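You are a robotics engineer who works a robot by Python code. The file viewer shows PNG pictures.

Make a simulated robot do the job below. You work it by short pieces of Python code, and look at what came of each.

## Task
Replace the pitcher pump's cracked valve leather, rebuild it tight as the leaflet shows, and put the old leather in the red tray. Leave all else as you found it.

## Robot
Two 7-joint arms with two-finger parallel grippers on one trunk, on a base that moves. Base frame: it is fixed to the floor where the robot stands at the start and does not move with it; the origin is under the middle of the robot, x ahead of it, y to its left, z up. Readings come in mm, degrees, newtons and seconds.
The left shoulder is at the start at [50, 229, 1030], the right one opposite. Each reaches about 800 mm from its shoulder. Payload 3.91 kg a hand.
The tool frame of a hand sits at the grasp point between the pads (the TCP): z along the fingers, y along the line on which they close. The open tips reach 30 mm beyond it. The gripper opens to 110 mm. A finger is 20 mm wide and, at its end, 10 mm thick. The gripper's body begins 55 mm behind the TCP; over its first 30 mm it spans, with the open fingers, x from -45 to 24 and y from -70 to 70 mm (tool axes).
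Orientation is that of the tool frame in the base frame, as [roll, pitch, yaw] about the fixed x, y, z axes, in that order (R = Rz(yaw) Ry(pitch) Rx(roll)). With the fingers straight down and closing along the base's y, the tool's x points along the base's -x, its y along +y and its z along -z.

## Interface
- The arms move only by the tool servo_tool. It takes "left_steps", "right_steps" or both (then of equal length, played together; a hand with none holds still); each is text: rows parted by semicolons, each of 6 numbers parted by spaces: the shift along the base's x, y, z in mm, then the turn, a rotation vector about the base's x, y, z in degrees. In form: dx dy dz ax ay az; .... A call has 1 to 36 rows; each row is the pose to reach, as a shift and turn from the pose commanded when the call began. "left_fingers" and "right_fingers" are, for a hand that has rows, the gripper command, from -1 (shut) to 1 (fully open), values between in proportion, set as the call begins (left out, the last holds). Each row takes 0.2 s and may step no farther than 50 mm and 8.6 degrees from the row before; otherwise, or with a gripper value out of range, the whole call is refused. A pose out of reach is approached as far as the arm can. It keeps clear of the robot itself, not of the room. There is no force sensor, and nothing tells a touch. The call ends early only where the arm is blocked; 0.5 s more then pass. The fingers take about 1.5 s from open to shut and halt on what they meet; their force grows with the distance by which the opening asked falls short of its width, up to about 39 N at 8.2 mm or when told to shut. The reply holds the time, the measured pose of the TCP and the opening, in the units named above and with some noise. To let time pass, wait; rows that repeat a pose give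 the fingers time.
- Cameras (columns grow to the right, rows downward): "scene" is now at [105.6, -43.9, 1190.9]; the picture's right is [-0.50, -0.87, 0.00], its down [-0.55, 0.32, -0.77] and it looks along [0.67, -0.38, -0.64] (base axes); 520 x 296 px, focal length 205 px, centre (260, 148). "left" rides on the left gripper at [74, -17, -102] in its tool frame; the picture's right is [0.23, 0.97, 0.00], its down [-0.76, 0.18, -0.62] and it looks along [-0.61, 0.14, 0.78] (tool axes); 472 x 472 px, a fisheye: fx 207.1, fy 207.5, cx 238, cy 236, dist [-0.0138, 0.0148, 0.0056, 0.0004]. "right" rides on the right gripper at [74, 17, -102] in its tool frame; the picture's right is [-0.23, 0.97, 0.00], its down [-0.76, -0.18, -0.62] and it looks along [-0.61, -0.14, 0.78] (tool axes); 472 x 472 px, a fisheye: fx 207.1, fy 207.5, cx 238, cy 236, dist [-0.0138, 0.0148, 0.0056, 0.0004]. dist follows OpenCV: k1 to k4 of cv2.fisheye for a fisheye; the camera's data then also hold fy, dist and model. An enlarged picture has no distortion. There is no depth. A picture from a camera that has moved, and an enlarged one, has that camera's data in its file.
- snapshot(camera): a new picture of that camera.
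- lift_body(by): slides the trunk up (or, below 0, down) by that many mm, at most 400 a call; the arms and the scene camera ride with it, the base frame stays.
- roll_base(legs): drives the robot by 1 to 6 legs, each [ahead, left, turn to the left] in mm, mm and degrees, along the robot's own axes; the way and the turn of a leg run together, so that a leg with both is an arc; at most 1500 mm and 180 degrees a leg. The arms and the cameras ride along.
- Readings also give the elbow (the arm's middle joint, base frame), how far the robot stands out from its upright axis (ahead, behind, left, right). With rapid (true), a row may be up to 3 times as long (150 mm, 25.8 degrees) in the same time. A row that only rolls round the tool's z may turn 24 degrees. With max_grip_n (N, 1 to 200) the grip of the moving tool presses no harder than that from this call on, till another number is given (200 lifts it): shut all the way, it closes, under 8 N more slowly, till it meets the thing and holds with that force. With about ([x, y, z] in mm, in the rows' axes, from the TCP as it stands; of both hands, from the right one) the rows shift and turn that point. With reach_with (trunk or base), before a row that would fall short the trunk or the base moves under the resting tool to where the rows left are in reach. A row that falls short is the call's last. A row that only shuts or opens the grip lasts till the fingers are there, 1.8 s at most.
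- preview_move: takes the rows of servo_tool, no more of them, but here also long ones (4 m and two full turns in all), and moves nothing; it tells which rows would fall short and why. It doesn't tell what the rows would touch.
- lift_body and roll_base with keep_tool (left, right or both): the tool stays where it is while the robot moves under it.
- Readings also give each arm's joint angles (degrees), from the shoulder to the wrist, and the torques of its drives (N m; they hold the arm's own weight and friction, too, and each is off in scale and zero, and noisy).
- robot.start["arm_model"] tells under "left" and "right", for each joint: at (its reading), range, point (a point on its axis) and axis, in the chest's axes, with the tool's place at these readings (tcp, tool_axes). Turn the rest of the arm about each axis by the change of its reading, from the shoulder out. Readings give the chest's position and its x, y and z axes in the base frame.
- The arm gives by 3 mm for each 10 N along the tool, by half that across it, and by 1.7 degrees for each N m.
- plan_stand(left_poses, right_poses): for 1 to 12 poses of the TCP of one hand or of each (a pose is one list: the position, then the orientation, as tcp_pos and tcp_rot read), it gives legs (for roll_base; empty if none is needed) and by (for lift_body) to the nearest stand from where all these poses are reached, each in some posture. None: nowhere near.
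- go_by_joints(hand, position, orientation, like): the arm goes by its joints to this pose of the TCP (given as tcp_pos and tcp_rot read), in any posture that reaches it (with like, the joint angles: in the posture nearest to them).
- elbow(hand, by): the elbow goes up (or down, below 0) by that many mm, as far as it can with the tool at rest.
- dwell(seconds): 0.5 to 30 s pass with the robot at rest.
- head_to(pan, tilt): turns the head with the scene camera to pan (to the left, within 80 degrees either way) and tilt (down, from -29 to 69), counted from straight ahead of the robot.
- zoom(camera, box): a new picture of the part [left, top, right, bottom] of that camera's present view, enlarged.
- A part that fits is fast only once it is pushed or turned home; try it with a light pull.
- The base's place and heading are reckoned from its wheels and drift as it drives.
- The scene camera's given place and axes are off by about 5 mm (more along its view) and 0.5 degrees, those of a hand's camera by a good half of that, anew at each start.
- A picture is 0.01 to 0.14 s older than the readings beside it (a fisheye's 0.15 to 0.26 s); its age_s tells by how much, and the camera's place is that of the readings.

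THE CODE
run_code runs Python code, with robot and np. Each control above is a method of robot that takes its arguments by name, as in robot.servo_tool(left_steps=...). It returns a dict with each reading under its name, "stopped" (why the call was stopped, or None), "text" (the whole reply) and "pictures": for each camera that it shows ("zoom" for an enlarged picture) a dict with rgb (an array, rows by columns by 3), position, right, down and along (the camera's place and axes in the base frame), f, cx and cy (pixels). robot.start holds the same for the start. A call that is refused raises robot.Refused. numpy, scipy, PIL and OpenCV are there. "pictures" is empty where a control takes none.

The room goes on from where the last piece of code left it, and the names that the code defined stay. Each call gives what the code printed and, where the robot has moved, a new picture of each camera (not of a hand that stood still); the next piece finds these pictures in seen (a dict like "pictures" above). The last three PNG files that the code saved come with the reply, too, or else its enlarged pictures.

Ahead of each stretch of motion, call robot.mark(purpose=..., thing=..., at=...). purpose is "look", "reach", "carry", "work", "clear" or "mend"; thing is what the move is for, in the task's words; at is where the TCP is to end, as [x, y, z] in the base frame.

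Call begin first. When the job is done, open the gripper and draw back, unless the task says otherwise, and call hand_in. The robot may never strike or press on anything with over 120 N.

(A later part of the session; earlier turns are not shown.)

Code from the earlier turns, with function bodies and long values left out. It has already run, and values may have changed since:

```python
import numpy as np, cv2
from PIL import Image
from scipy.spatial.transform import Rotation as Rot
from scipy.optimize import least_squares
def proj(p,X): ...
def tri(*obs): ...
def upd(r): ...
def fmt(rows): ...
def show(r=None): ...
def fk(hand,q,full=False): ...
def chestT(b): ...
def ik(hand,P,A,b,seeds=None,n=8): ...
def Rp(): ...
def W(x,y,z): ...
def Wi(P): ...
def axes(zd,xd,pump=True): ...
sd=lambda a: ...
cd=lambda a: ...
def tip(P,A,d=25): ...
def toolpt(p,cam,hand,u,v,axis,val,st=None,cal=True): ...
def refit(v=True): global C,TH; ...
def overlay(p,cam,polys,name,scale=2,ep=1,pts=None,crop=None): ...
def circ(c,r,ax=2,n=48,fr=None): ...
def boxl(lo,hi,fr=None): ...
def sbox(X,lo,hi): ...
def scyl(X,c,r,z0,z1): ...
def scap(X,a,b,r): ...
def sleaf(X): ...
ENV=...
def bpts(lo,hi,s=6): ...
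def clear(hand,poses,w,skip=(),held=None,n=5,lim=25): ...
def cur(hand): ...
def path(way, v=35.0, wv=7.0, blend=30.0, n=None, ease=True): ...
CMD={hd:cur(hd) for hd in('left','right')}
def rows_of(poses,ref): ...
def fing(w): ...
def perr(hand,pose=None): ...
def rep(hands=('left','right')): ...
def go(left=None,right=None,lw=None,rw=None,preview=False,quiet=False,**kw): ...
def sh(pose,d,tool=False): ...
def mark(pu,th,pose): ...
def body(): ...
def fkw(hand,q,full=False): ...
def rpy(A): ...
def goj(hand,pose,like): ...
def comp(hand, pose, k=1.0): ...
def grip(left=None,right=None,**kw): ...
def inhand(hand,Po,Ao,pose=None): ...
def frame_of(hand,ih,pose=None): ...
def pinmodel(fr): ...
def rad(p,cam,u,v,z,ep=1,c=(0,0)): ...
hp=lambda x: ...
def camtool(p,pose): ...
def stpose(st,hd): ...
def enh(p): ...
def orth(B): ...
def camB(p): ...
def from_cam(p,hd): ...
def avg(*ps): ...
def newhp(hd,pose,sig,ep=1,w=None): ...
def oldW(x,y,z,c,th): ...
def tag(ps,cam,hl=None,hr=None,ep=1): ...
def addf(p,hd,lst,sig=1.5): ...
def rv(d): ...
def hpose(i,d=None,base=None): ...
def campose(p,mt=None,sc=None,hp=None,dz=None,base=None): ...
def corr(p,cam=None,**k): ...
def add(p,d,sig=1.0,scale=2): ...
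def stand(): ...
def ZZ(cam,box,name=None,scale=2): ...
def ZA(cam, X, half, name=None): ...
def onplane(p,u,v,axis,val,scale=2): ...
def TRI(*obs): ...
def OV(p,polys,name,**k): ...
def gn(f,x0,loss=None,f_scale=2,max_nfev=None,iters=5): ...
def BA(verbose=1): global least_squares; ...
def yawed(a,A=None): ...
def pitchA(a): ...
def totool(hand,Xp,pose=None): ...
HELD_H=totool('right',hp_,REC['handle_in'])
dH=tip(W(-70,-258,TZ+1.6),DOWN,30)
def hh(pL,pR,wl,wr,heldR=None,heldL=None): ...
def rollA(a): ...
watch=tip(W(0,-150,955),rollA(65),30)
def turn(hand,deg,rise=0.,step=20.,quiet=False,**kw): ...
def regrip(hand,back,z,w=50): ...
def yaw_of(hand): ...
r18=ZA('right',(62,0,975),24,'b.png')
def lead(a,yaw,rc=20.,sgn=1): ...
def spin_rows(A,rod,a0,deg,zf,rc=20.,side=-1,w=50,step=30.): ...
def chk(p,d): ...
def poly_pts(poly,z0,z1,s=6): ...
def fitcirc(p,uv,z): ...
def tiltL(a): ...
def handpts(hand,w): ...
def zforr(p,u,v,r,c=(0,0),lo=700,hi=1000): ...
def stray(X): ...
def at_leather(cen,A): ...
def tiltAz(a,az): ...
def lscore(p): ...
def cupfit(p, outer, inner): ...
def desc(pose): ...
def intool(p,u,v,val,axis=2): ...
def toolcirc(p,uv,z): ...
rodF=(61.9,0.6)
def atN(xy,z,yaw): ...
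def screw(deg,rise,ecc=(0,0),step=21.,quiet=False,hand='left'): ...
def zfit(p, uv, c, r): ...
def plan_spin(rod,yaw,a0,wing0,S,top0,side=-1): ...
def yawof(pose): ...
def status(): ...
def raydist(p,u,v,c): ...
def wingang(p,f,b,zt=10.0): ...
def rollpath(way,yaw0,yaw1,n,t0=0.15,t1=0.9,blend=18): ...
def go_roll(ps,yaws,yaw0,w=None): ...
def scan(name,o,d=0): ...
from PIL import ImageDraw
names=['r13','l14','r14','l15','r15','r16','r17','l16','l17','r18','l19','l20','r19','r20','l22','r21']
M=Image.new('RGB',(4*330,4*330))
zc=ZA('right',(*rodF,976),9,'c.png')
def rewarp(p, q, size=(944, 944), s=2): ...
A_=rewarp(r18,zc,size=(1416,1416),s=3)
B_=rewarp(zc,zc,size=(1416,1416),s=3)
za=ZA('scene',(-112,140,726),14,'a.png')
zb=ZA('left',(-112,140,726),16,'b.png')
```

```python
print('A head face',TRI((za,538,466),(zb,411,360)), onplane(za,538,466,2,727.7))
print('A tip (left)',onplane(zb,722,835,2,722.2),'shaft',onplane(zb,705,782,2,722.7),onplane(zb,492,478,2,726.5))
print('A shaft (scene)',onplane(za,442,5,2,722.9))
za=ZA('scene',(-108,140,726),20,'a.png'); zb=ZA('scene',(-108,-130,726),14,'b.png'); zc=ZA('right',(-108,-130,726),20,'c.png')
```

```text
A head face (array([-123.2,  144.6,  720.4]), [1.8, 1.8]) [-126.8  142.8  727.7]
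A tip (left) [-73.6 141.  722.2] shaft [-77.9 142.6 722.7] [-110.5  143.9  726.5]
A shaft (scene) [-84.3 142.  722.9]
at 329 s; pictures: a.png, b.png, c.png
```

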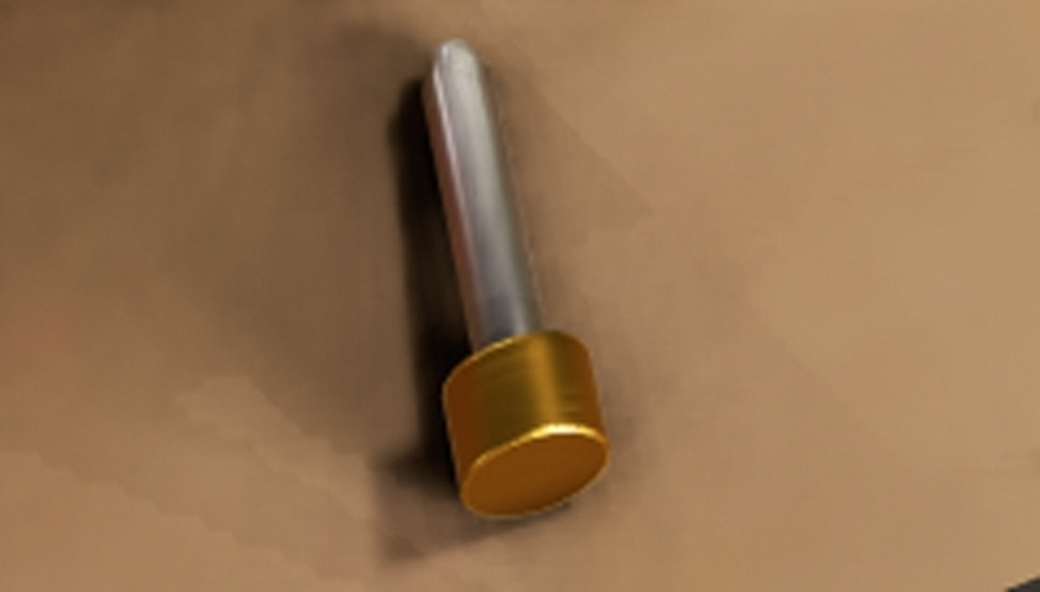

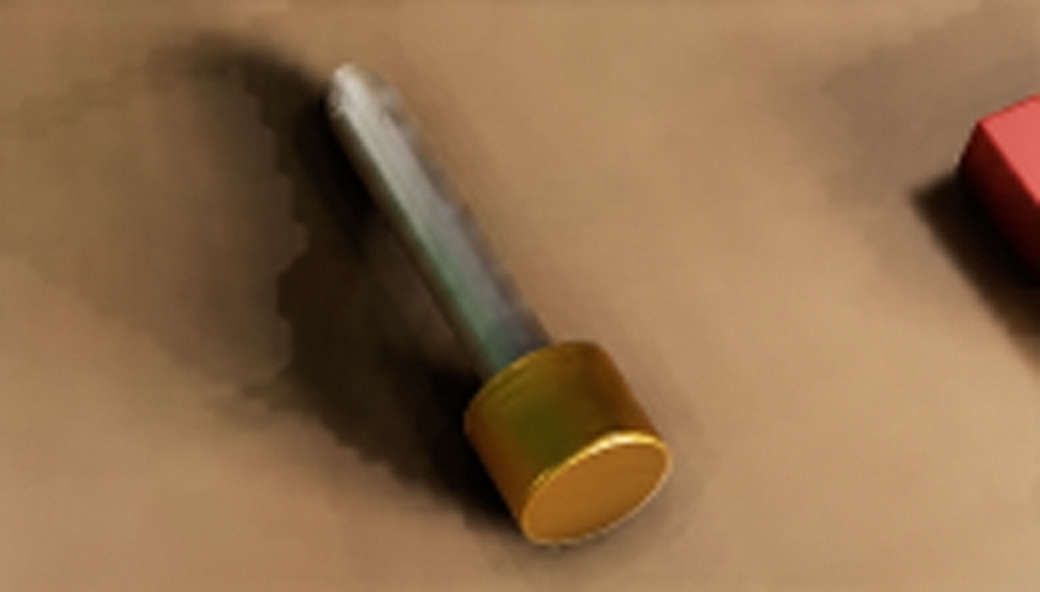

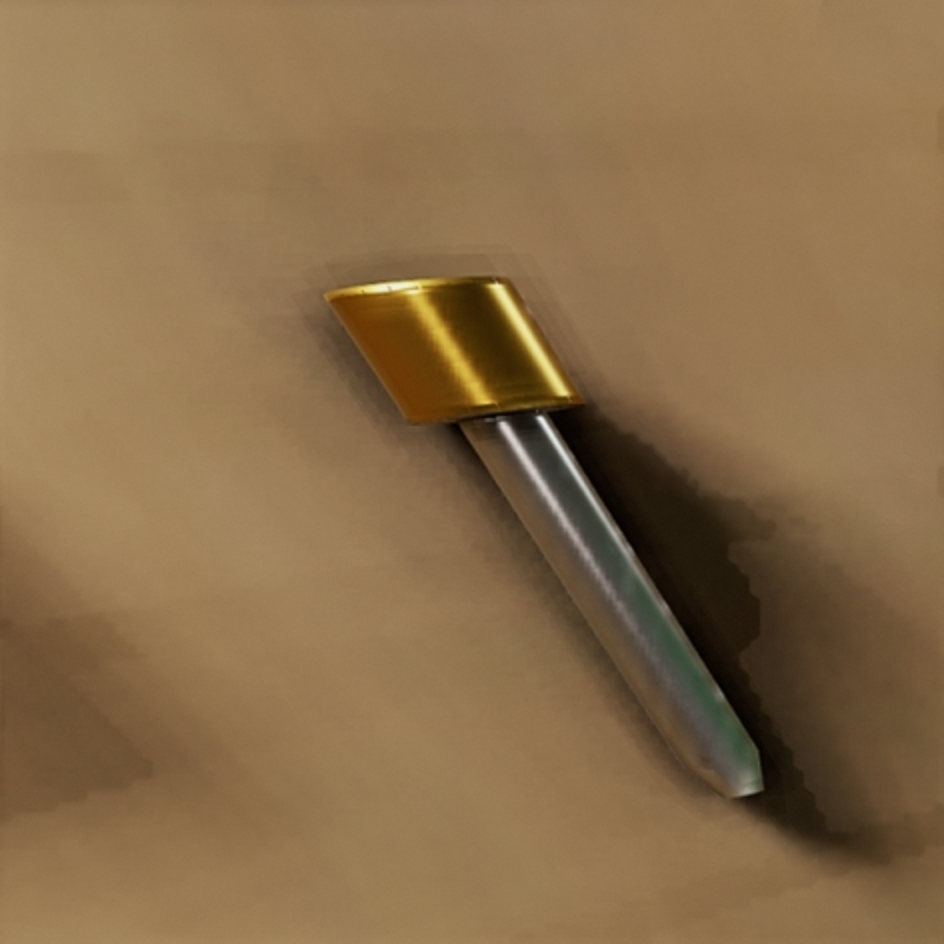

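```python
FA=onplane(za,535,471,2,727.8); TA=onplane(za,458,88,2,722.7); print('A',FA,TA,np.linalg.norm(FA-TA),np.degrees(np.arctan2(*(TA-FA)[[1,0]])),'tip',onplane(za,455,48,2,722.1))
FB=onplane(zb,595,488,2,727.8); TB=onplane(zb,366,105,2,722.7); print('B',FB,TB,np.linalg.norm(FB-TB),np.degrees(np.arctan2(*(TB-FB)[[1,0]])))
print('B right cam',onplane(zc,416,287,2,727.8),onplane(zc,497,413,2,726.5),onplane(zc,718,750,2,722.7),onplane(zc,746,794,2,722.1))
zh=ZA('scene',(-100,-230,728),30,'a.png')
def pingrip(F,yaw,tilt=6.5,fx=-1.1,zp=23.0):
    A=rv([0,0,yaw])@pitchA(-tilt); return (W(*F)-A@np.array([fx,0,zp]),A)
gAp=pingrip(FA+[0,-0.8,0],-1.0); print(desc(gAp))
P0=CMD['left']; relN=(P0[0],rv([0,0,3])@P0[1])
wayL=[relN,sh(relN,(0,0,36)),(W(-115,90,1000),yawed(-35)),sh(gAp,(0,0,110)),sh(gAp,(0,0,30)),gAp]
print(clear('left',path(wayL,v=4,wv=1,blend=20,ease=False)[8:],40,lim=30,n=8))
pL=path(wayL,v=36,wv=7.5,blend=20)
wayR=[watch,(W(-50,-250,900),rollA(20)),sh(dH,(0,0,50)),dH]
print(clear('right',path(wayR,v=4,wv=1,blend=20,ease=False),40,lim=30,n=8))
pR=path(wayR,v=36,wv=7.5,blend=20); print(len(pL),len(pR))
go(left=pL,right=pR,preview=True)
```

```text
A [-126.8  142.8  727.8] [-82.9 141.6 722.7] 44.20926586490722 -1.534179273991224 tip [-78.2 141.  722.1]
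B [-128.  -127.6  727.8] [ -83.3 -129.1  722.7] 45.03478040951811 -1.9638425396941521
B right cam [-128.9 -127.1  727.8] [-118.  -127.5  726.5] [ -84.6 -128.1  722.7] [ -79.8 -128.2  722.1]
P [-125.3  142.   750.8]  x [-1.   0.   0.1] y [0. 1. 0.] z [-0.1  0.  -1. ]
[('finger/table', 1.2, 94), ('finger/pinA', 8.9, 94), ('finger/nutN', 9.2, 8), ('finger/clevis', 15.4, 0), ('finger/cap', 21.1, 15), ('finger/rods', 22.6, 0), ('body/cap', 24.7, 63), ('wrist/spout', 25.2, 94)]
[('finger/handleT', -5.0, 82), ('finger/table', 1.0, 83)]
15 13
15 rows: every row is in reach
at 329 s; pictures: scene, a.png
```

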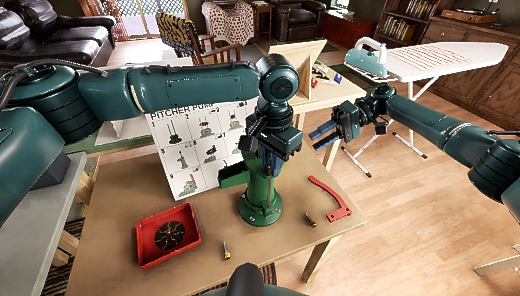

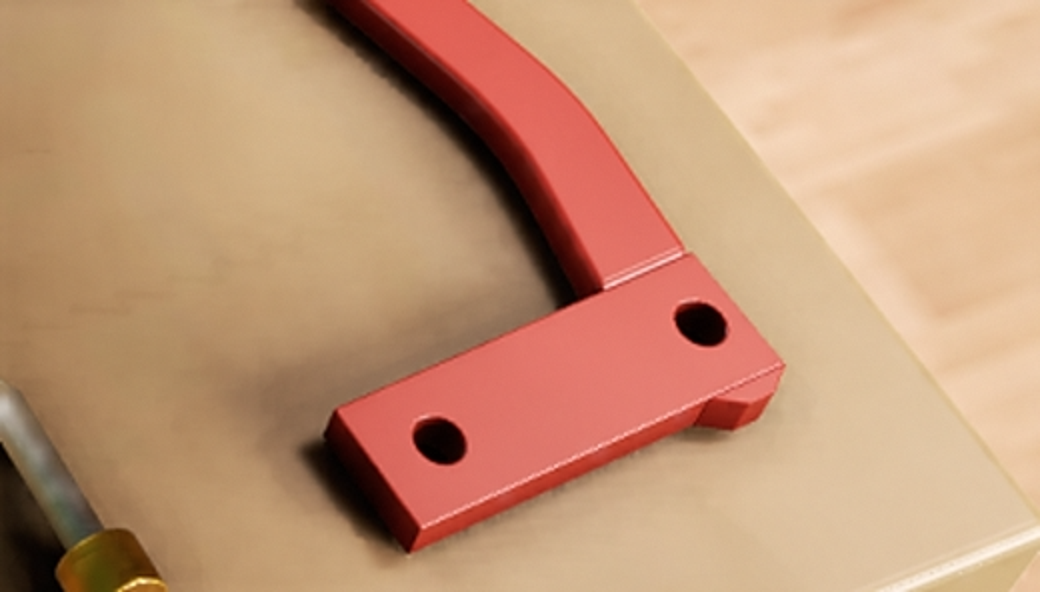

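```python
print('holes',onplane(zh,701,323,2,728.6),onplane(zh,440,440,2,728.6))
mark('clear','wing nut',sh(relN,(0,0,36)))
go(left=[relN],lw=44,quiet=True)
mark('reach','handle',dH)
go(left=pL,right=pR)
upd(robot.dwell(seconds=0.5))
za=ZA('left',(-115,142,727),45,'a.png'); zb=ZA('right',(-100,-235,728),80,'b.png'); zc=ZA('scene',(0,-15,995),48,'c.png')
```

```text
holes [-116.6 -257.4  728.6] [-120.  -197.6  728.6]
left tcp(pump) [-124.62  142.35  751.7 ] w 43.9 meas-cmd [0.66 0.38 0.92] [-0.1   0.   -0.07] q [68, 27, -109, 105, 69, -67, 101]
right tcp(pump) [ -70.69 -257.44  749.8 ] w 40.2 meas-cmd [-0.65  0.58  0.2 ] [-0.  -0.1 -0.1] q [72, 43, -105, 75, 84, -60, 18]
t 333.0 stopped None chest z 1170.5
at 334 s; pictures: scene, right, left, a.png, b.png, c.png
```

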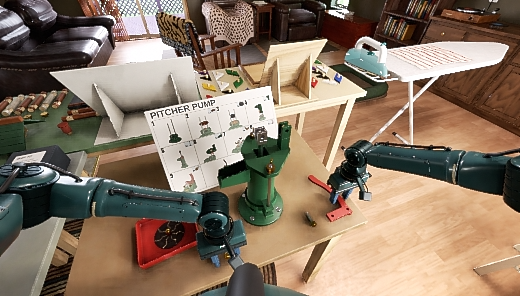

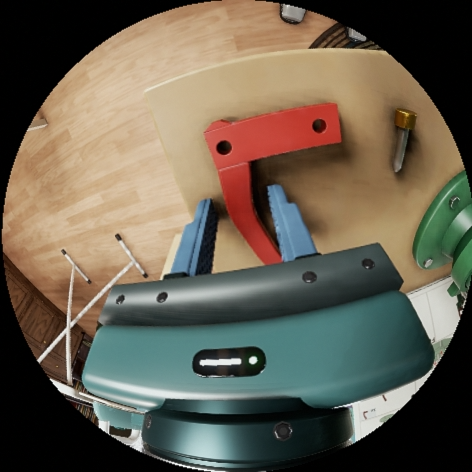

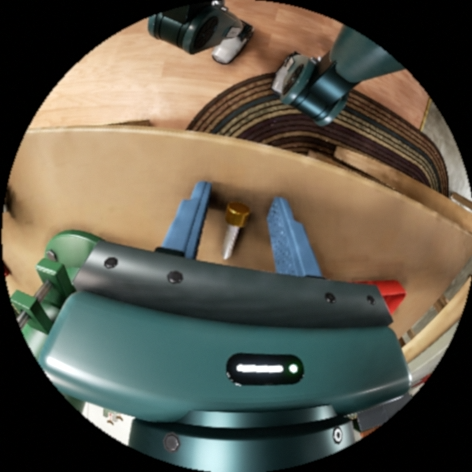

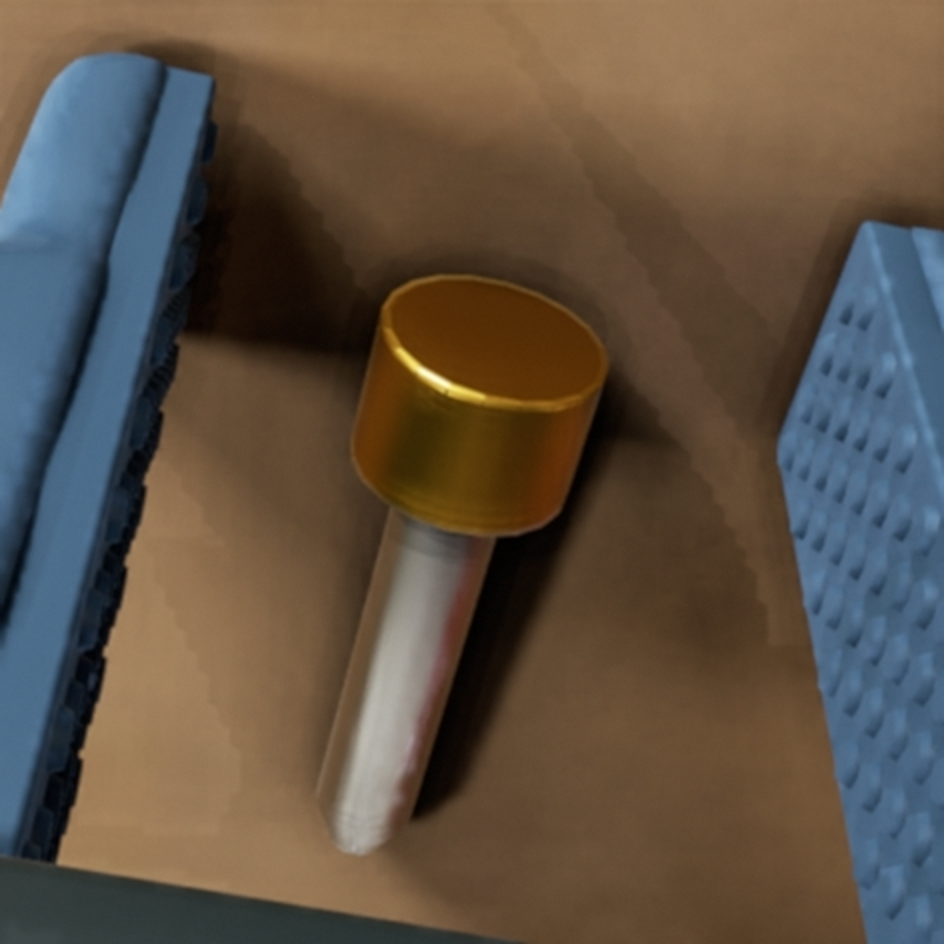

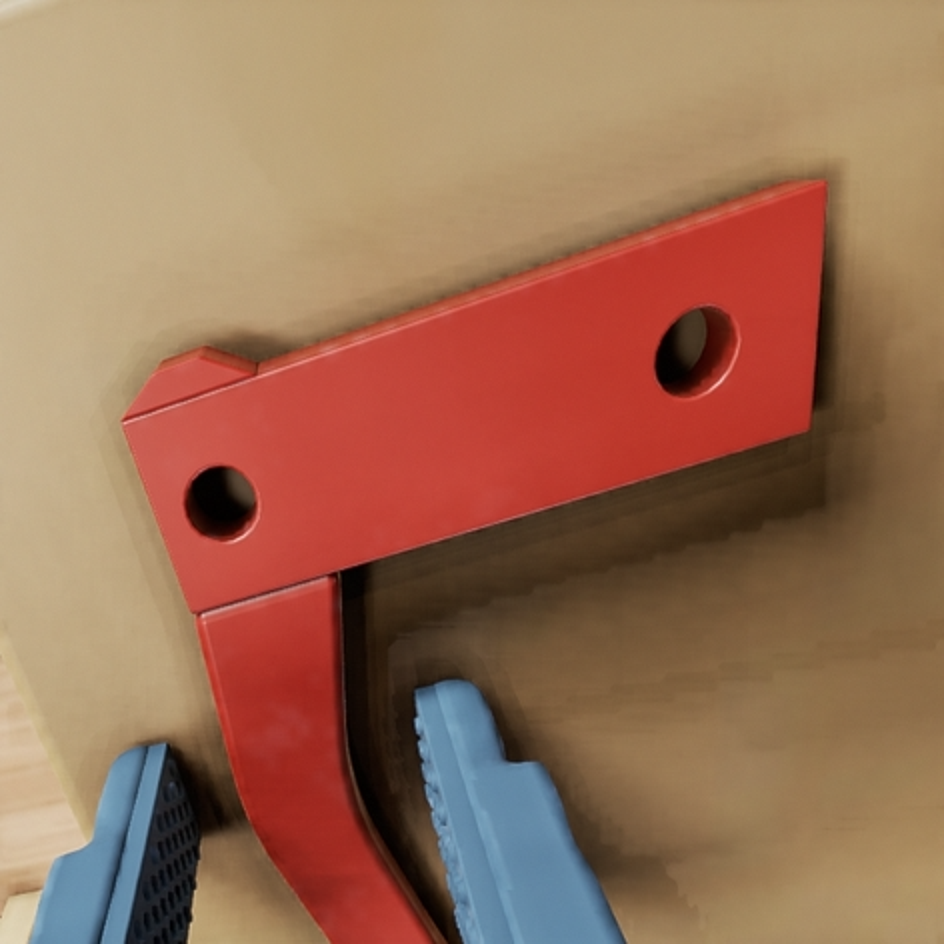

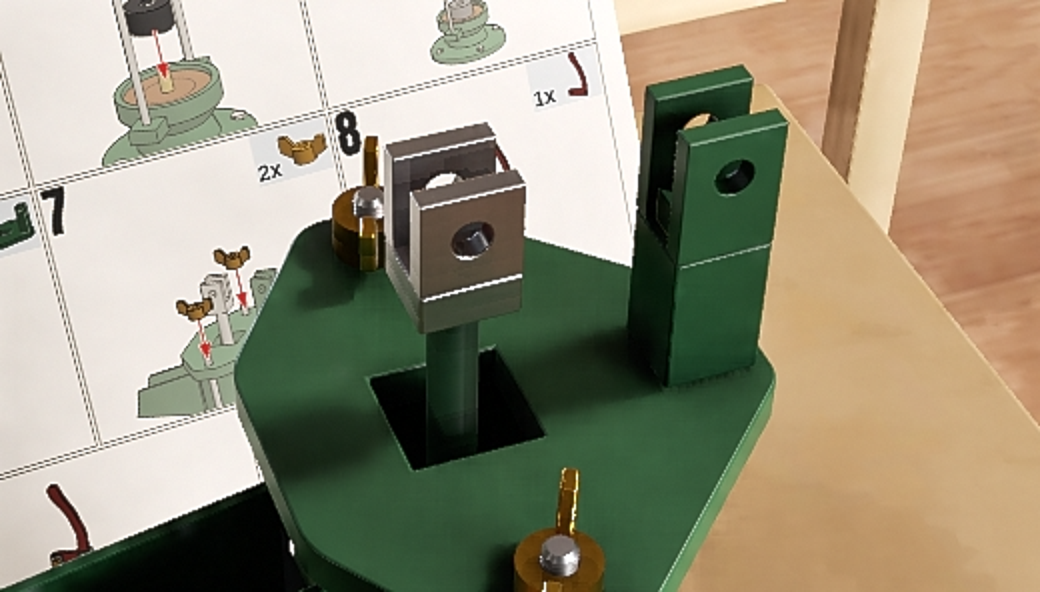

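```python
for zp in (23,24): print(intool(za,494,340,zp),intool(za,367,800,zp))
Ft=intool(za,494,340,23.5)
gAp2=sh(gAp,(Ft[0]+1.3,Ft[1],-0.0),tool=True); print(desc(gAp2))
print('handle holes in tool',intool(zb,222,504,21.2),intool(zb,697,351,21.2))
mark('reach','pin',gAp2)
go(left=[gAp2],right=[dH],lw=0,rw=0)
upd(robot.dwell(seconds=0.5))
za=ZA('left',(-115,142,727),45,'a.png'); zb=ZA('right',(-100,-235,728),80,'b.png')
```

```text
[-1.6 -1.2 23. ] [-46.6  -1.2  23. ]
[-2.2 -1.  24. ] [-47.5  -1.   24. ]
P [-124.7  140.9  750.7]  x [-1.   0.   0.1] y [0. 1. 0.] z [-0.1  0.  -1. ]
handle holes in tool [46.5 -0.7 21.2] [50.2 59.8 21.2]
left tcp(pump) [-124.35  141.08  751.9 ] w 14.6 meas-cmd [0.38 0.2  1.19] [-0.1   0.   -0.07] q [68, 27, -109, 105, 69, -67, 101]
right tcp(pump) [ -70.78 -259.87  749.3 ] w 19.4 meas-cmd [-0.75 -1.85 -0.3 ] [-0.  -0.2 -0.2] q [72, 43, -105, 75, 84, -60, 18]
t 334.3 stopped None chest z 1170.5
at 335 s; pictures: scene, right, left, a.png, b.png
```

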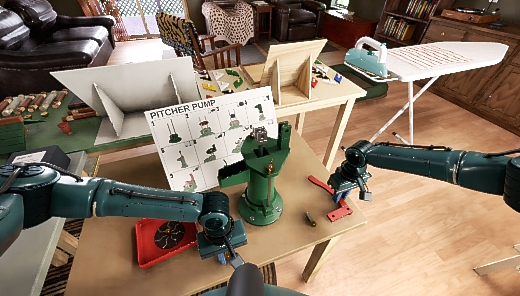

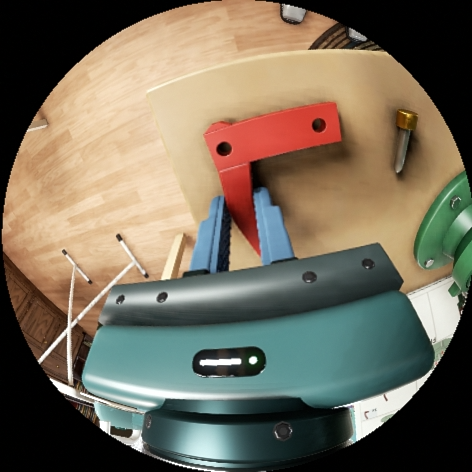

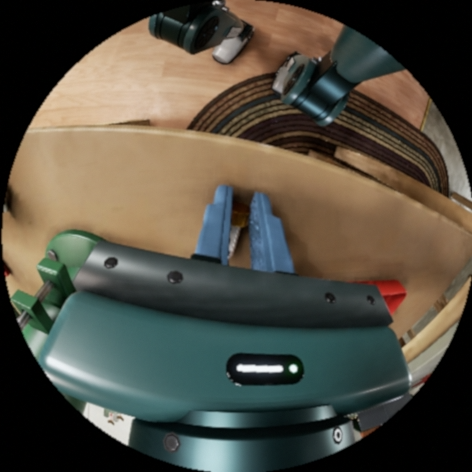

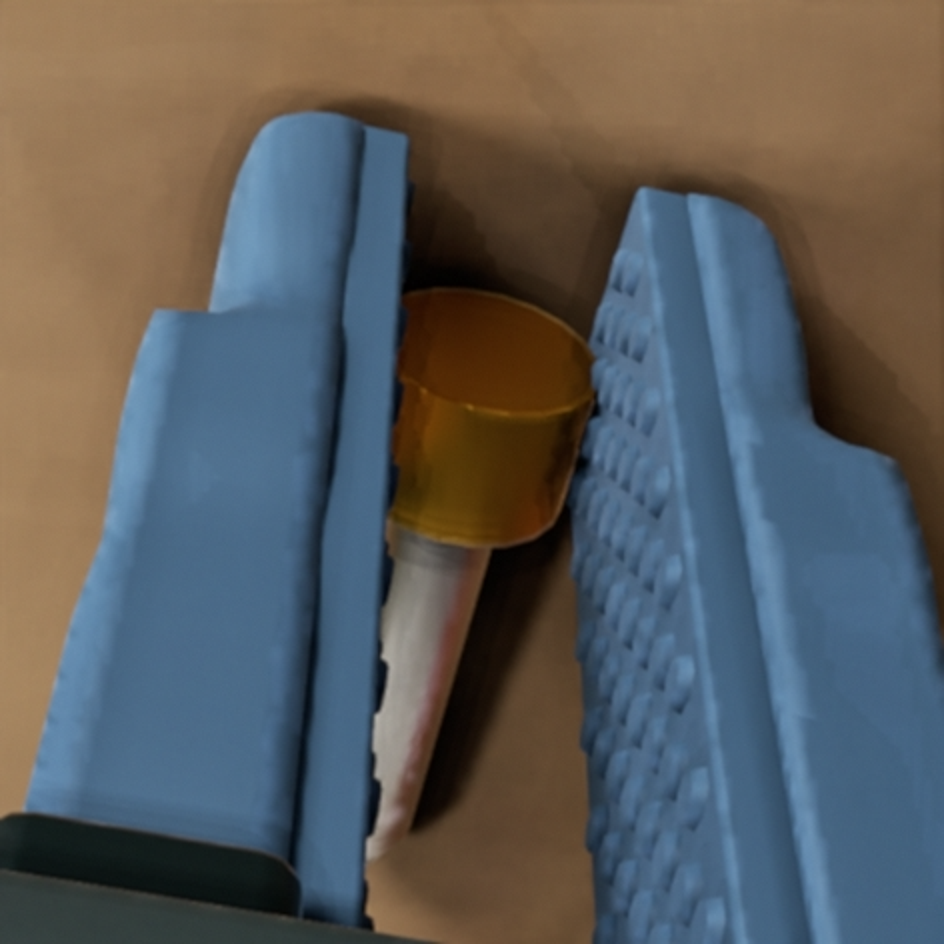

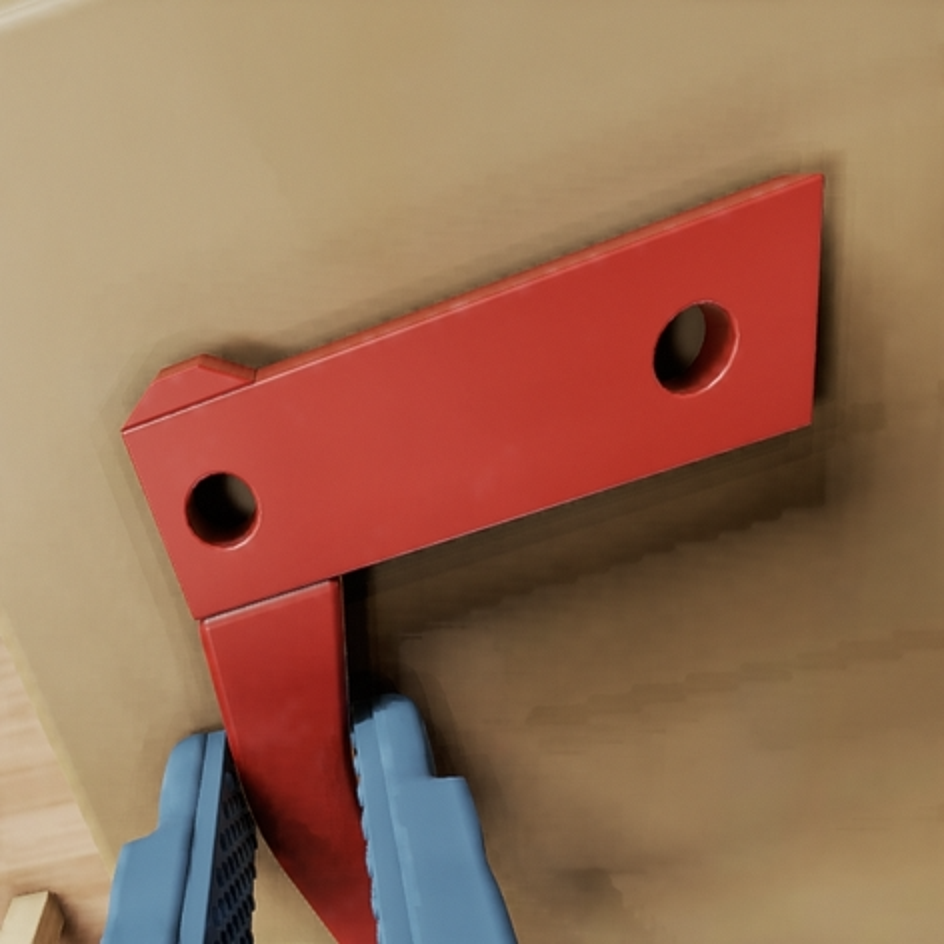

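```python
hB=intool(zb,223,511,21.2); hA=intool(zb,696,347,21.2); print(hB,hA,np.linalg.norm(hA-hB))
hBm=hB+[0,0,5]; hAm=hA+[0,0,5]
def handle_pose(B,ang=0.,yaw=0.):
    # right hand pose that puts hole B (mid thickness) at B, the bar level (ang: nose up, deg)
    a0=np.degrees(np.arctan2((hAm-hBm)[0],(hAm-hBm)[1]))
    A=Rp()@rv([0,0,yaw])@rv([a0+ang,0,0])@Rp().T@pitchA(90)
    return (W(*B)-A@hBm,A)
gH2=handle_pose((0,-60,1025.3)); print(desc(gH2),Wi(gH2[0]+gH2[1]@hAm))
hovH=sh(gH2,(0,0,38))
for k in('handleT','pinA'): ENV.pop(k,None)
wayR=[dH,sh(dH,(0,0,70)),(W(-75,-215,960),pitchA(45)),(sh(hovH,(-8,-70,32))[0],rv(Rot.from_matrix(hovH[1]@pitchA(45).T).as_rotvec()*180/np.pi*.9)@pitchA(45)),sh(hovH,(0,-8,24)),hovH]
dR=path(wayR,v=4,wv=1,blend=24,ease=False); print(clear('right',dR[4:],20,held=HELD_H,lim=30,n=8))
pR=path(wayR,v=36,wv=7,blend=24)
# pin A in the left hand
FtA=intool(za,487,351,23.5); print('pin A face in tool',FtA)
def pin_pose(Ft,face,ang,side):
    # side +1: hand comes from +y', -1: from -y'; ang from the vertical
    A=rollA(-side*ang); return (W(*face)-A@Ft,A)
HELD_PIN=np.vstack([np.array(c) for c in [circ((x,0,0),r,0,n=12,fr=lambda v:np.array([-v[0],v[1],v[2]])+[-1.5,0,23.5]) for x,r in[(0,8),(11,8),(20,4),(30,4),(45,4),(50,2.2)]]])
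for ang in (45,60,70,80):
    ps=[pin_pose(FtA,(x,0.8,1025.3),ang,1) for x in np.arange(-70,-22,6)]
    print(ang,hh(ps,[gH2],15,20,heldR=HELD_H),clear('left',ps,15,lim=20),clear('left',ps[-1:],34,lim=20))
print(clear('right',[gH2],20,lim=30),clear('right',[gH2],40,lim=30))
```

```text
[45.6 -0.8 21.2] [50.6 59.7 21.2] 60.71142759066052
P [ -26.2  -62.9 1070.8]  x [-0.   0.1 -1. ] y [-0.   1.   0.1] z [ 1.  0. -0.] [  -0.     0.7 1025.3]
[('held/post', 2.4, 131), ('held/clevis', 7.0, 131), ('held/table', 19.8, 0), ('finger/table', 21.0, 0), ('held/cap', 21.9, 82)]
pin A face in tool [-1.6 -0.1 23.5]
45 (np.float64(0.9), 0) [('finger/clevis', 8.1, 7)] [('finger/clevis', 8.1, 0), ('finger/nutN', 16.0, 0)]
60 (np.float64(0.8), 0) [('finger/clevis', 8.1, 7), ('finger/nutN', 19.8, 0)] [('finger/clevis', 8.1, 0), ('finger/nutN', 12.1, 0)]
70 (np.float64(5.7), 0) [('finger/clevis', 8.1, 7), ('finger/nutN', 19.6, 0)] [('finger/clevis', 8.1, 0), ('finger/nutN', 10.9, 0)]
80 (np.float64(8.2), 0) [('finger/clevis', 8.1, 7), ('finger/nutN', 19.7, 2)] [('finger/clevis', 8.1, 0), ('finger/nutN', 10.7, 0)]
[('finger/post', 22.1, 0)] [('finger/post', 23.4, 0)]
at 335 s; pictures: none, as the robot has not moved
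```

```python
waitA=(W(-8,92,1092),rollA(-45))
wayL=[gAp2,sh(gAp2,(0,0,80)),(W(-105,150,1010),rollA(-25)),waitA]
dL=path(wayL,v=4,wv=1,blend=30,ease=False); print(clear('left',dL[4:],15,held=HELD_PIN,lim=30,n=8))
pL=path(wayL,v=36,wv=7,blend=30,n=len(pR)); print(len(pR),hh(pL,pR,15,20,heldR=HELD_H,heldL=HELD_PIN),hh([waitA],[gH2],15,20,heldR=HELD_H,heldL=HELD_PIN))
go(left=pL,right=pR,preview=True)
```

```text
[('held/table', 19.3, 0), ('finger/table', 21.0, 0), ('body/cap', 27.3, 15), ('wrist/spout', 29.3, 0)]
19 (np.float64(42.0), 18) (np.float64(57.9), 0)
19 rows: every row is in reach
at 335 s; pictures: scene
```

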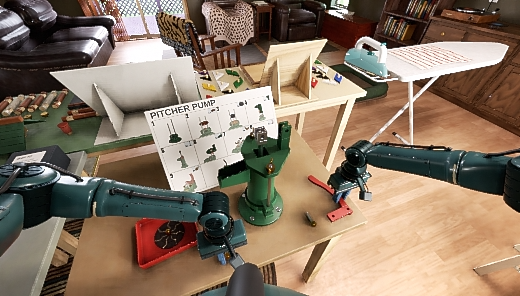

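```python
mark('carry','handle',gH2)
go(left=pL,right=pR)
upd(robot.dwell(seconds=0.5))
za=ZA('left',(0,-25,1045),50,'a.png'); zb=ZA('right',(0,-30,1045),70,'b.png'); zc=ZA('scene',(0,-30,1045),30,'c.png')
```

```text
left tcp(pump) [  -8.27   90.35 1093.  ] w 14.6 meas-cmd [-0.27 -1.65  1.  ] [ 0.2   0.1  -0.19] q [88, 48, -77, 114, 100, -57, 82]
right tcp(pump) [ -27.94  -63.23 1109.8 ] w 19.3 meas-cmd [-1.74 -0.29  0.98] [0.17 0.15 0.12] q [72, 48, -85, 135, -14, -68, 92]
t 339.1 stopped None chest z 1170.6
at 340 s; pictures: scene, right, left, a.png, b.png, c.png
```

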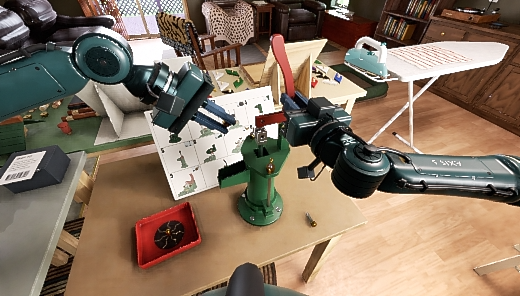

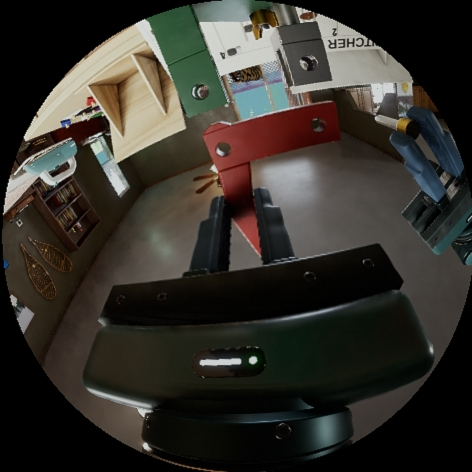

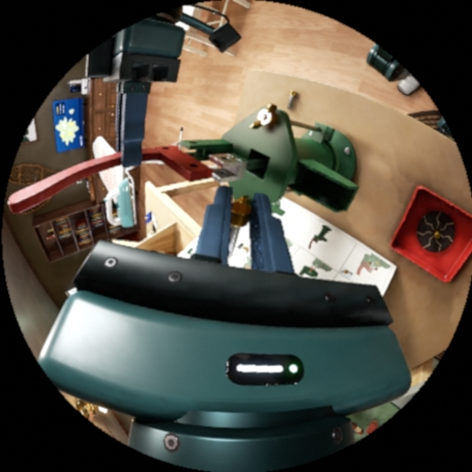

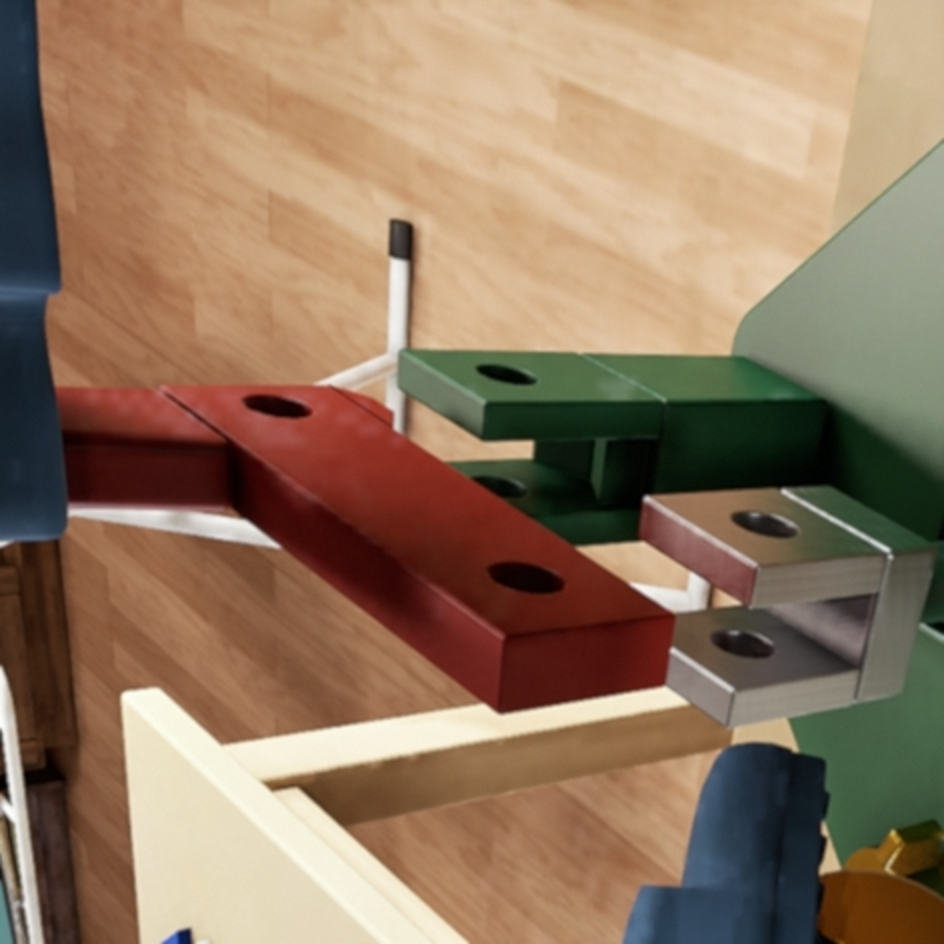

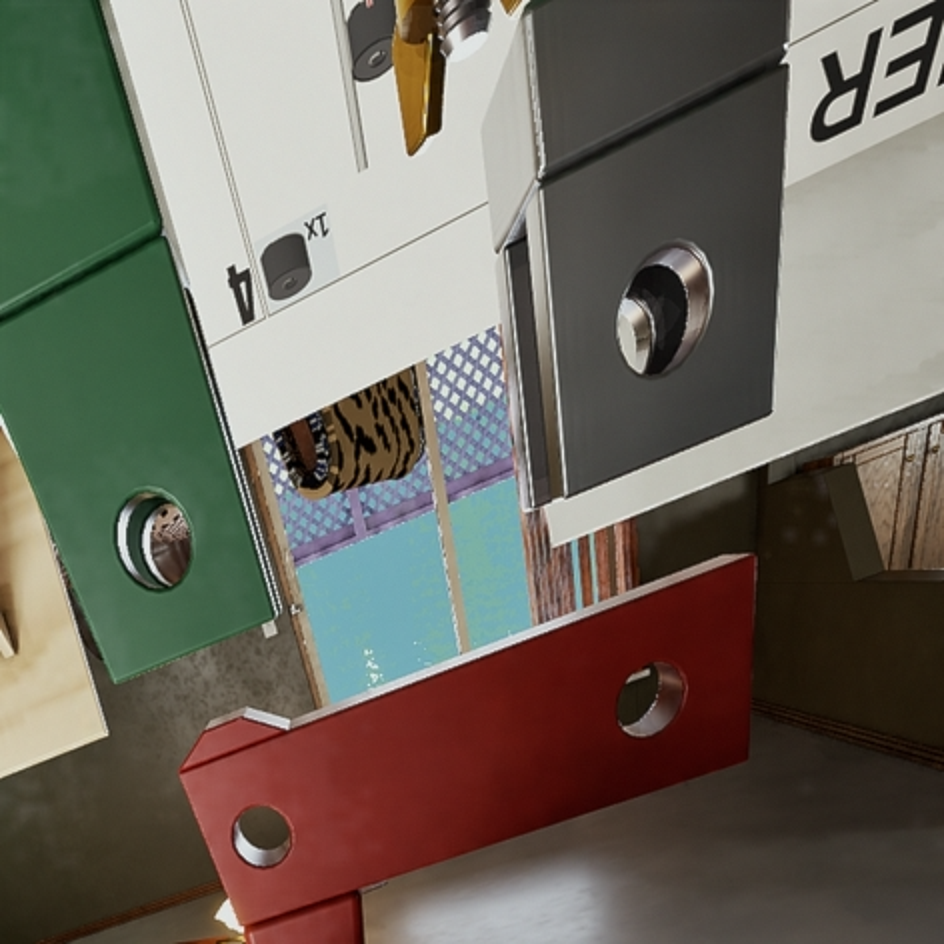

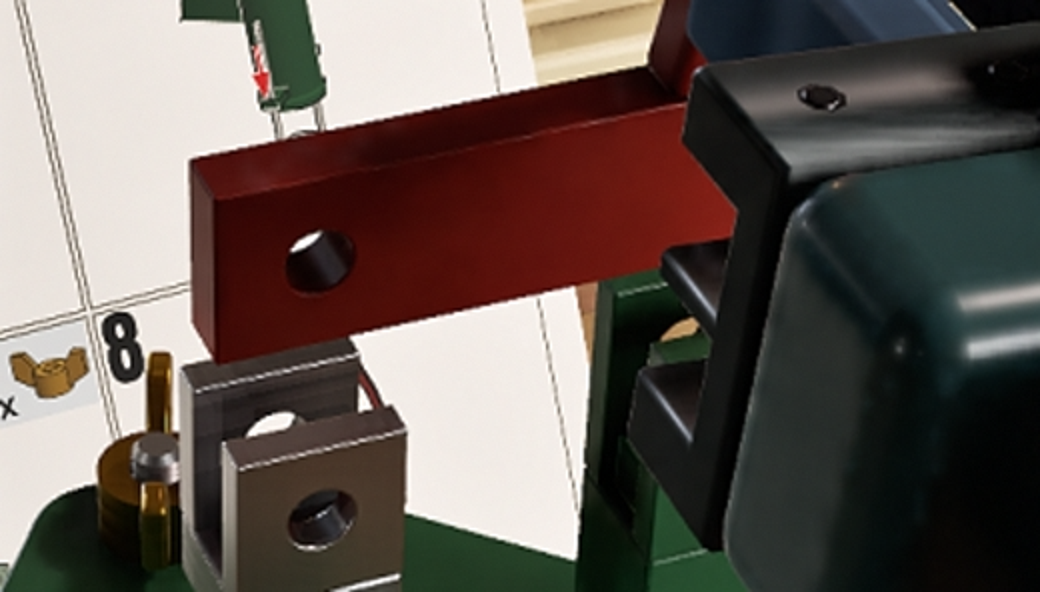

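```python
def bundle(pics,obs,sp=1.0,sr=0.3,px=1.5):
    # pics: dict name->picture; obs: name->{pic:(u,v)} at 2x. Hand cameras may shift a little.
    base={k:campose(p) for k,p in pics.items()}; free=[k for k,p in pics.items() if p['cam']!='scene']; names=list(obs)
    X0=[tri(*[(base[k],(u+.5)/2-.5,(v+.5)/2-.5) for k,(u,v) in obs[n].items()])[0] for n in names]
    def cams(x):
        out=dict(base)
        for i,k in enumerate(free):
            q=dict(base[k]); R=rv(x[6*i+3:6*i+6]); q['position']=base[k]['position']+x[6*i:6*i+3]
            for a in('right','down','along'): q[a]=R@base[k][a]
            out[k]=q
        return out
    def f(x):
        cs=cams(x); r=[]
        for j,n in enumerate(names):
            X=x[6*len(free)+3*j:][:3]
            for k,uv in obs[n].items(): r+=list(((proj(cs[k],X)+.5)*2-.5-np.array(uv))/px)
        for i in range(len(free)): r+=list(x[6*i:6*i+3]/sp)+list(x[6*i+3:6*i+6]/sr)
        return np.array(r)
    s=least_squares(f,np.r_[np.zeros(6*len(free)),np.ravel(X0)],loss='soft_l1')
    print('rms px %.2f'%(px*np.sqrt(np.mean(s.fun[:-6*len(free)]**2))),'cam shifts',s.x[:6*len(free)].round(2))
    out={n:Wi(s.x[6*len(free)+3*j:][:3]) for j,n in enumerate(names)}
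    for n,X in out.items(): print('  ',n,np.round(X,2).tolist())
    return out,cams(s.x)
obs={'hA':{'l':(526,577),'r':(651,699),'s':(321,260)},'hB':{'l':(276,405),'r':(263,836)},
'nose lo':{'l':(674,616),'r':(757,556),'s':(216,365)},'nose up':{'l':(502,637),'r':(749,759),'s':(213,199)},
'tail up':{'l':(161,387),'r':(243,926)},'nose up far':{'l':(499,712),'s':(190,160)},
'cl hole':{'l':(765,524),'r':(665,307),'s':(323,519)},'cl +':{'l':(756,568),'r':(773,413),'s':(238,471)},'cl -':{'l':(645,496),'r':(566,497),'s':(406,431)},
'cl in+':{'l':(749,607),'s':(224,442)},'cl far in+':{'l':(734,690),'s':(193,395)},'cl far out+':{'l':(728,727),'s':(181,368)},
'post hole':{'l':(506,374),'r':(154,538)},'post +':{'l':(486,404),'r':(272,619)},'post -':{'l':(399,351),'r':(115,684)}}
B1,_=bundle({'l':za,'r':zb,'s':zc},obs)
```

```text
rms px 0.92 cam shifts [ 0.3  0.4 -0.2 -0.   0.1  0.1 -0.5  0.   0.   0.1 -0.1  0.1]
   hA [-6.47, -0.24, 1063.04]
   hB [-6.35, -60.3, 1063.32]
   nose lo [-6.43, 13.7, 1050.64]
   nose up [-6.32, 13.77, 1075.83]
   tail up [-5.95, -68.71, 1075.92]
   nose up far [3.08, 13.55, 1075.37]
   cl hole [-11.43, 0.85, 1024.91]
   cl + [-11.19, 12.61, 1037.04]
   cl - [-11.37, -10.74, 1036.97]
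   cl in+ [-5.77, 12.58, 1036.99]
   cl far in+ [5.81, 12.74, 1036.57]
   cl far out+ [11.5, 12.53, 1036.52]
   post hole [-10.97, -60.15, 1025.03]
   post + [-10.41, -48.8, 1037.06]
   post - [-10.35, -72.04, 1037.15]
at 340 s; pictures: none, as the robot has not moved
```

```python
gH3=handle_pose((2.0,-59.7,1025.3),yaw=0.45)
go(right=[sh(gH3,(-0.8,0,37)),sh(gH3,(0,0,34)),sh(gH3,(0,0,30)),sh(gH3,(0,0,27.5))])
upd(robot.dwell(seconds=0.5))
za=ZA('left',(0,-25,1040),42,'a.png'); zb=ZA('right',(0,-30,1040),70,'b.png'); zc=ZA('scene',(0,-20,1040),24,'c.png')
```

```text
right tcp(pump) [ -24.55  -62.1  1099.3 ] w 19.3 meas-cmd [-0.37  0.75  0.98] [-0.13 -0.   -0.04] q [70, 48, -85, 134, -16, -66, 93]
t 340.8 stopped None chest z 1170.6
at 341 s; pictures: scene, right, a.png, b.png, c.png
```

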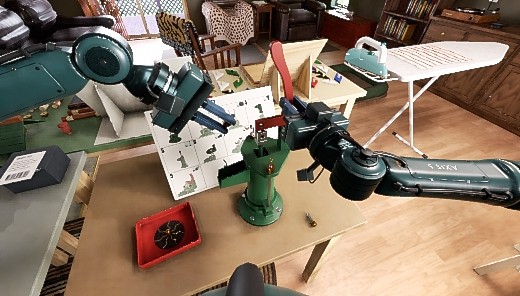

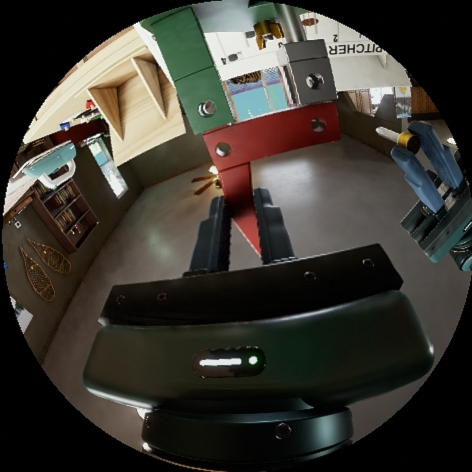

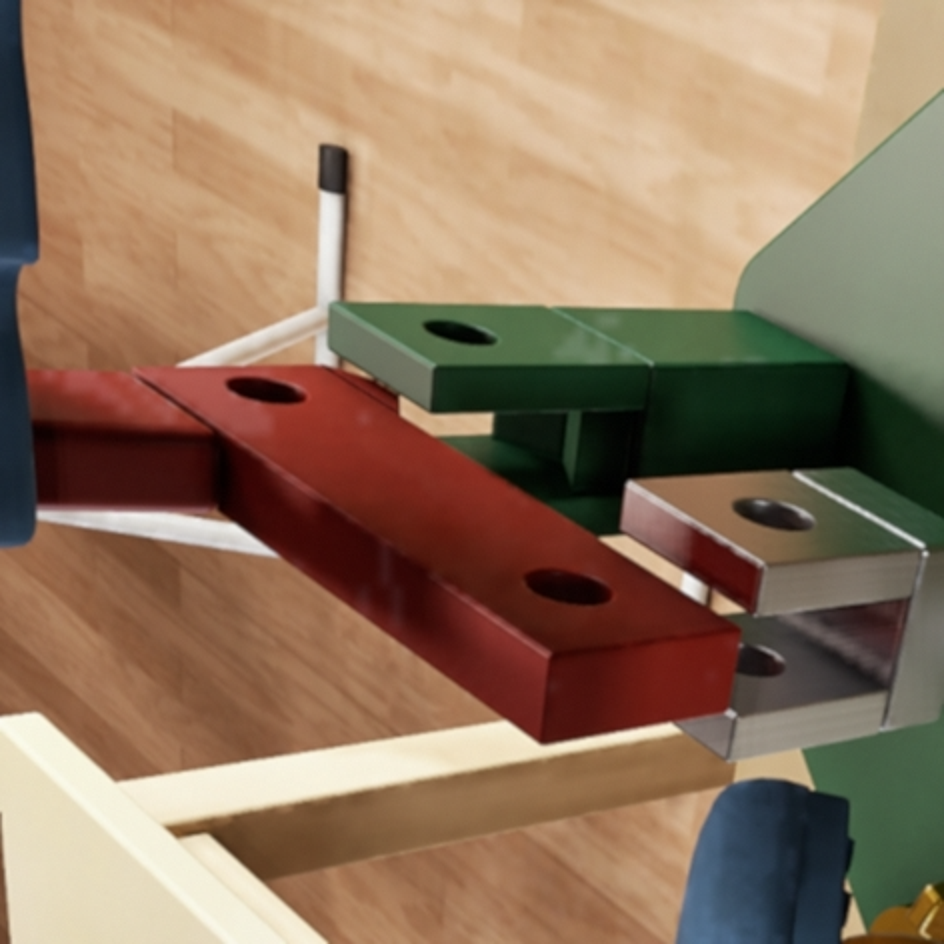

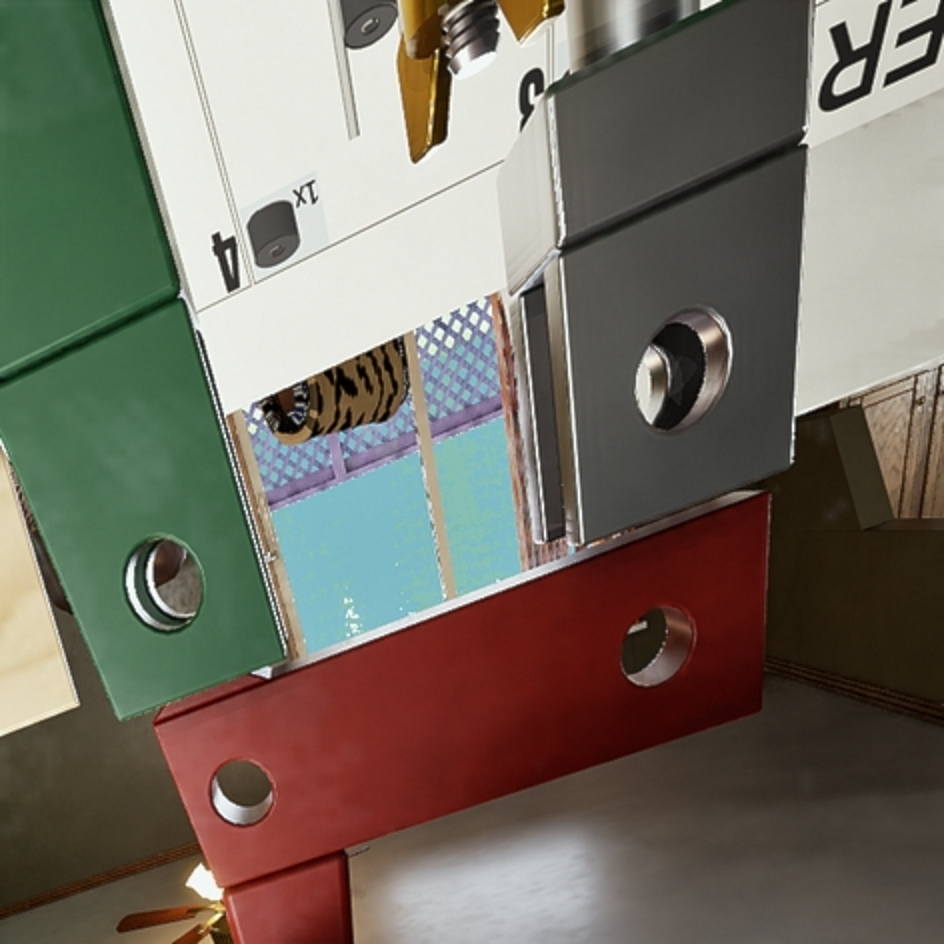

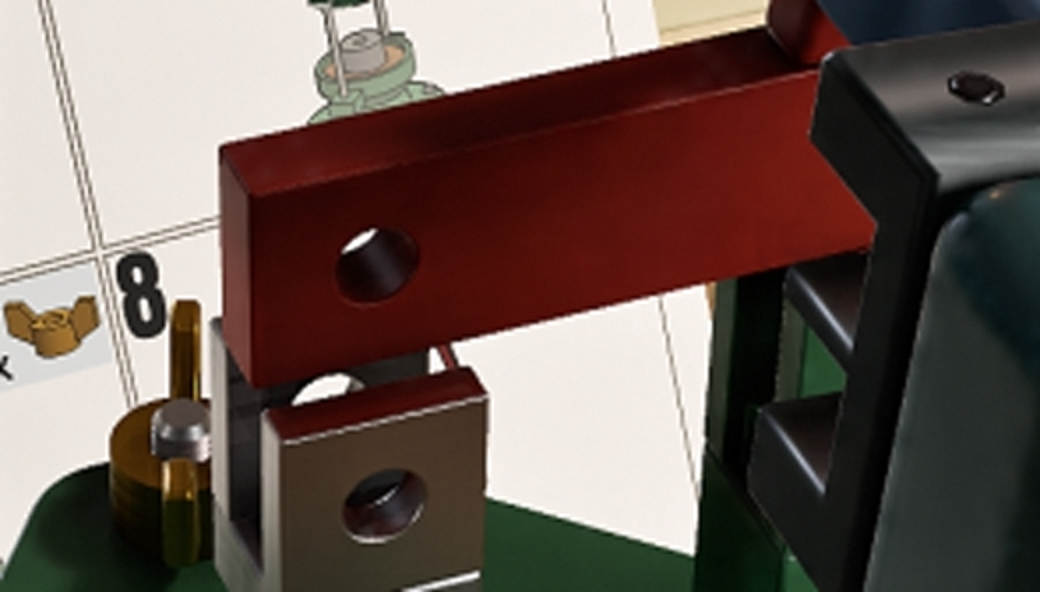

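```python
obs={'hA':{'l':(568,587),'r':(659,646),'s':(377,265)},'hB':{'l':(265,390),'r':(242,792)},
'nose lo':{'l':(740,630),'r':(771,492),'s':(253,389)},'nose up':{'l':(550,656),'r':(761,711),'s':(250,196)},
'tail up':{'l':(132,369),'r':(222,888)},'nose up far':{'l':(541,743),'s':(220,147)},
'cl hole':{'l':(774,514),'r':(684,370),'s':(385,505)},'cl +':{'l':(764,566),'r':(795,465),'s':(280,444)},'cl -':{'l':(628,480),'r':(582,545),'s':(487,397)},
'cl in+':{'l':(755,614),'s':(263,410)},
'post hole':{'l':(460,332),'r':(164,584)},'post +':{'l':(435,366),'r':(284,659)},'post -':{'l':(331,302),'r':(120,721)}}
B2,_=bundle({'l':za,'r':zb,'s':zc},obs)
```

```text
rms px 0.65 cam shifts [ 0.  -0.  -0.2  0.1 -0.   0.  -0.  -0.   0.1 -0.  -0.1 -0. ]
   hA [-5.09, -0.24, 1052.48]
   hB [-4.43, -60.22, 1052.74]
   nose lo [-5.1, 13.5, 1039.95]
   nose up [-4.97, 13.51, 1064.94]
   tail up [-4.18, -68.36, 1065.38]
   nose up far [4.26, 13.59, 1064.82]
   cl hole [-11.8, 0.96, 1025.52]
   cl + [-11.7, 12.89, 1037.44]
   cl - [-11.73, -10.67, 1037.34]
   cl in+ [-6.37, 12.91, 1037.72]
   post hole [-11.39, -59.87, 1025.64]
   post + [-11.22, -48.28, 1037.48]
   post - [-11.14, -71.52, 1037.43]
at 341 s; pictures: none, as the robot has not moved
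```

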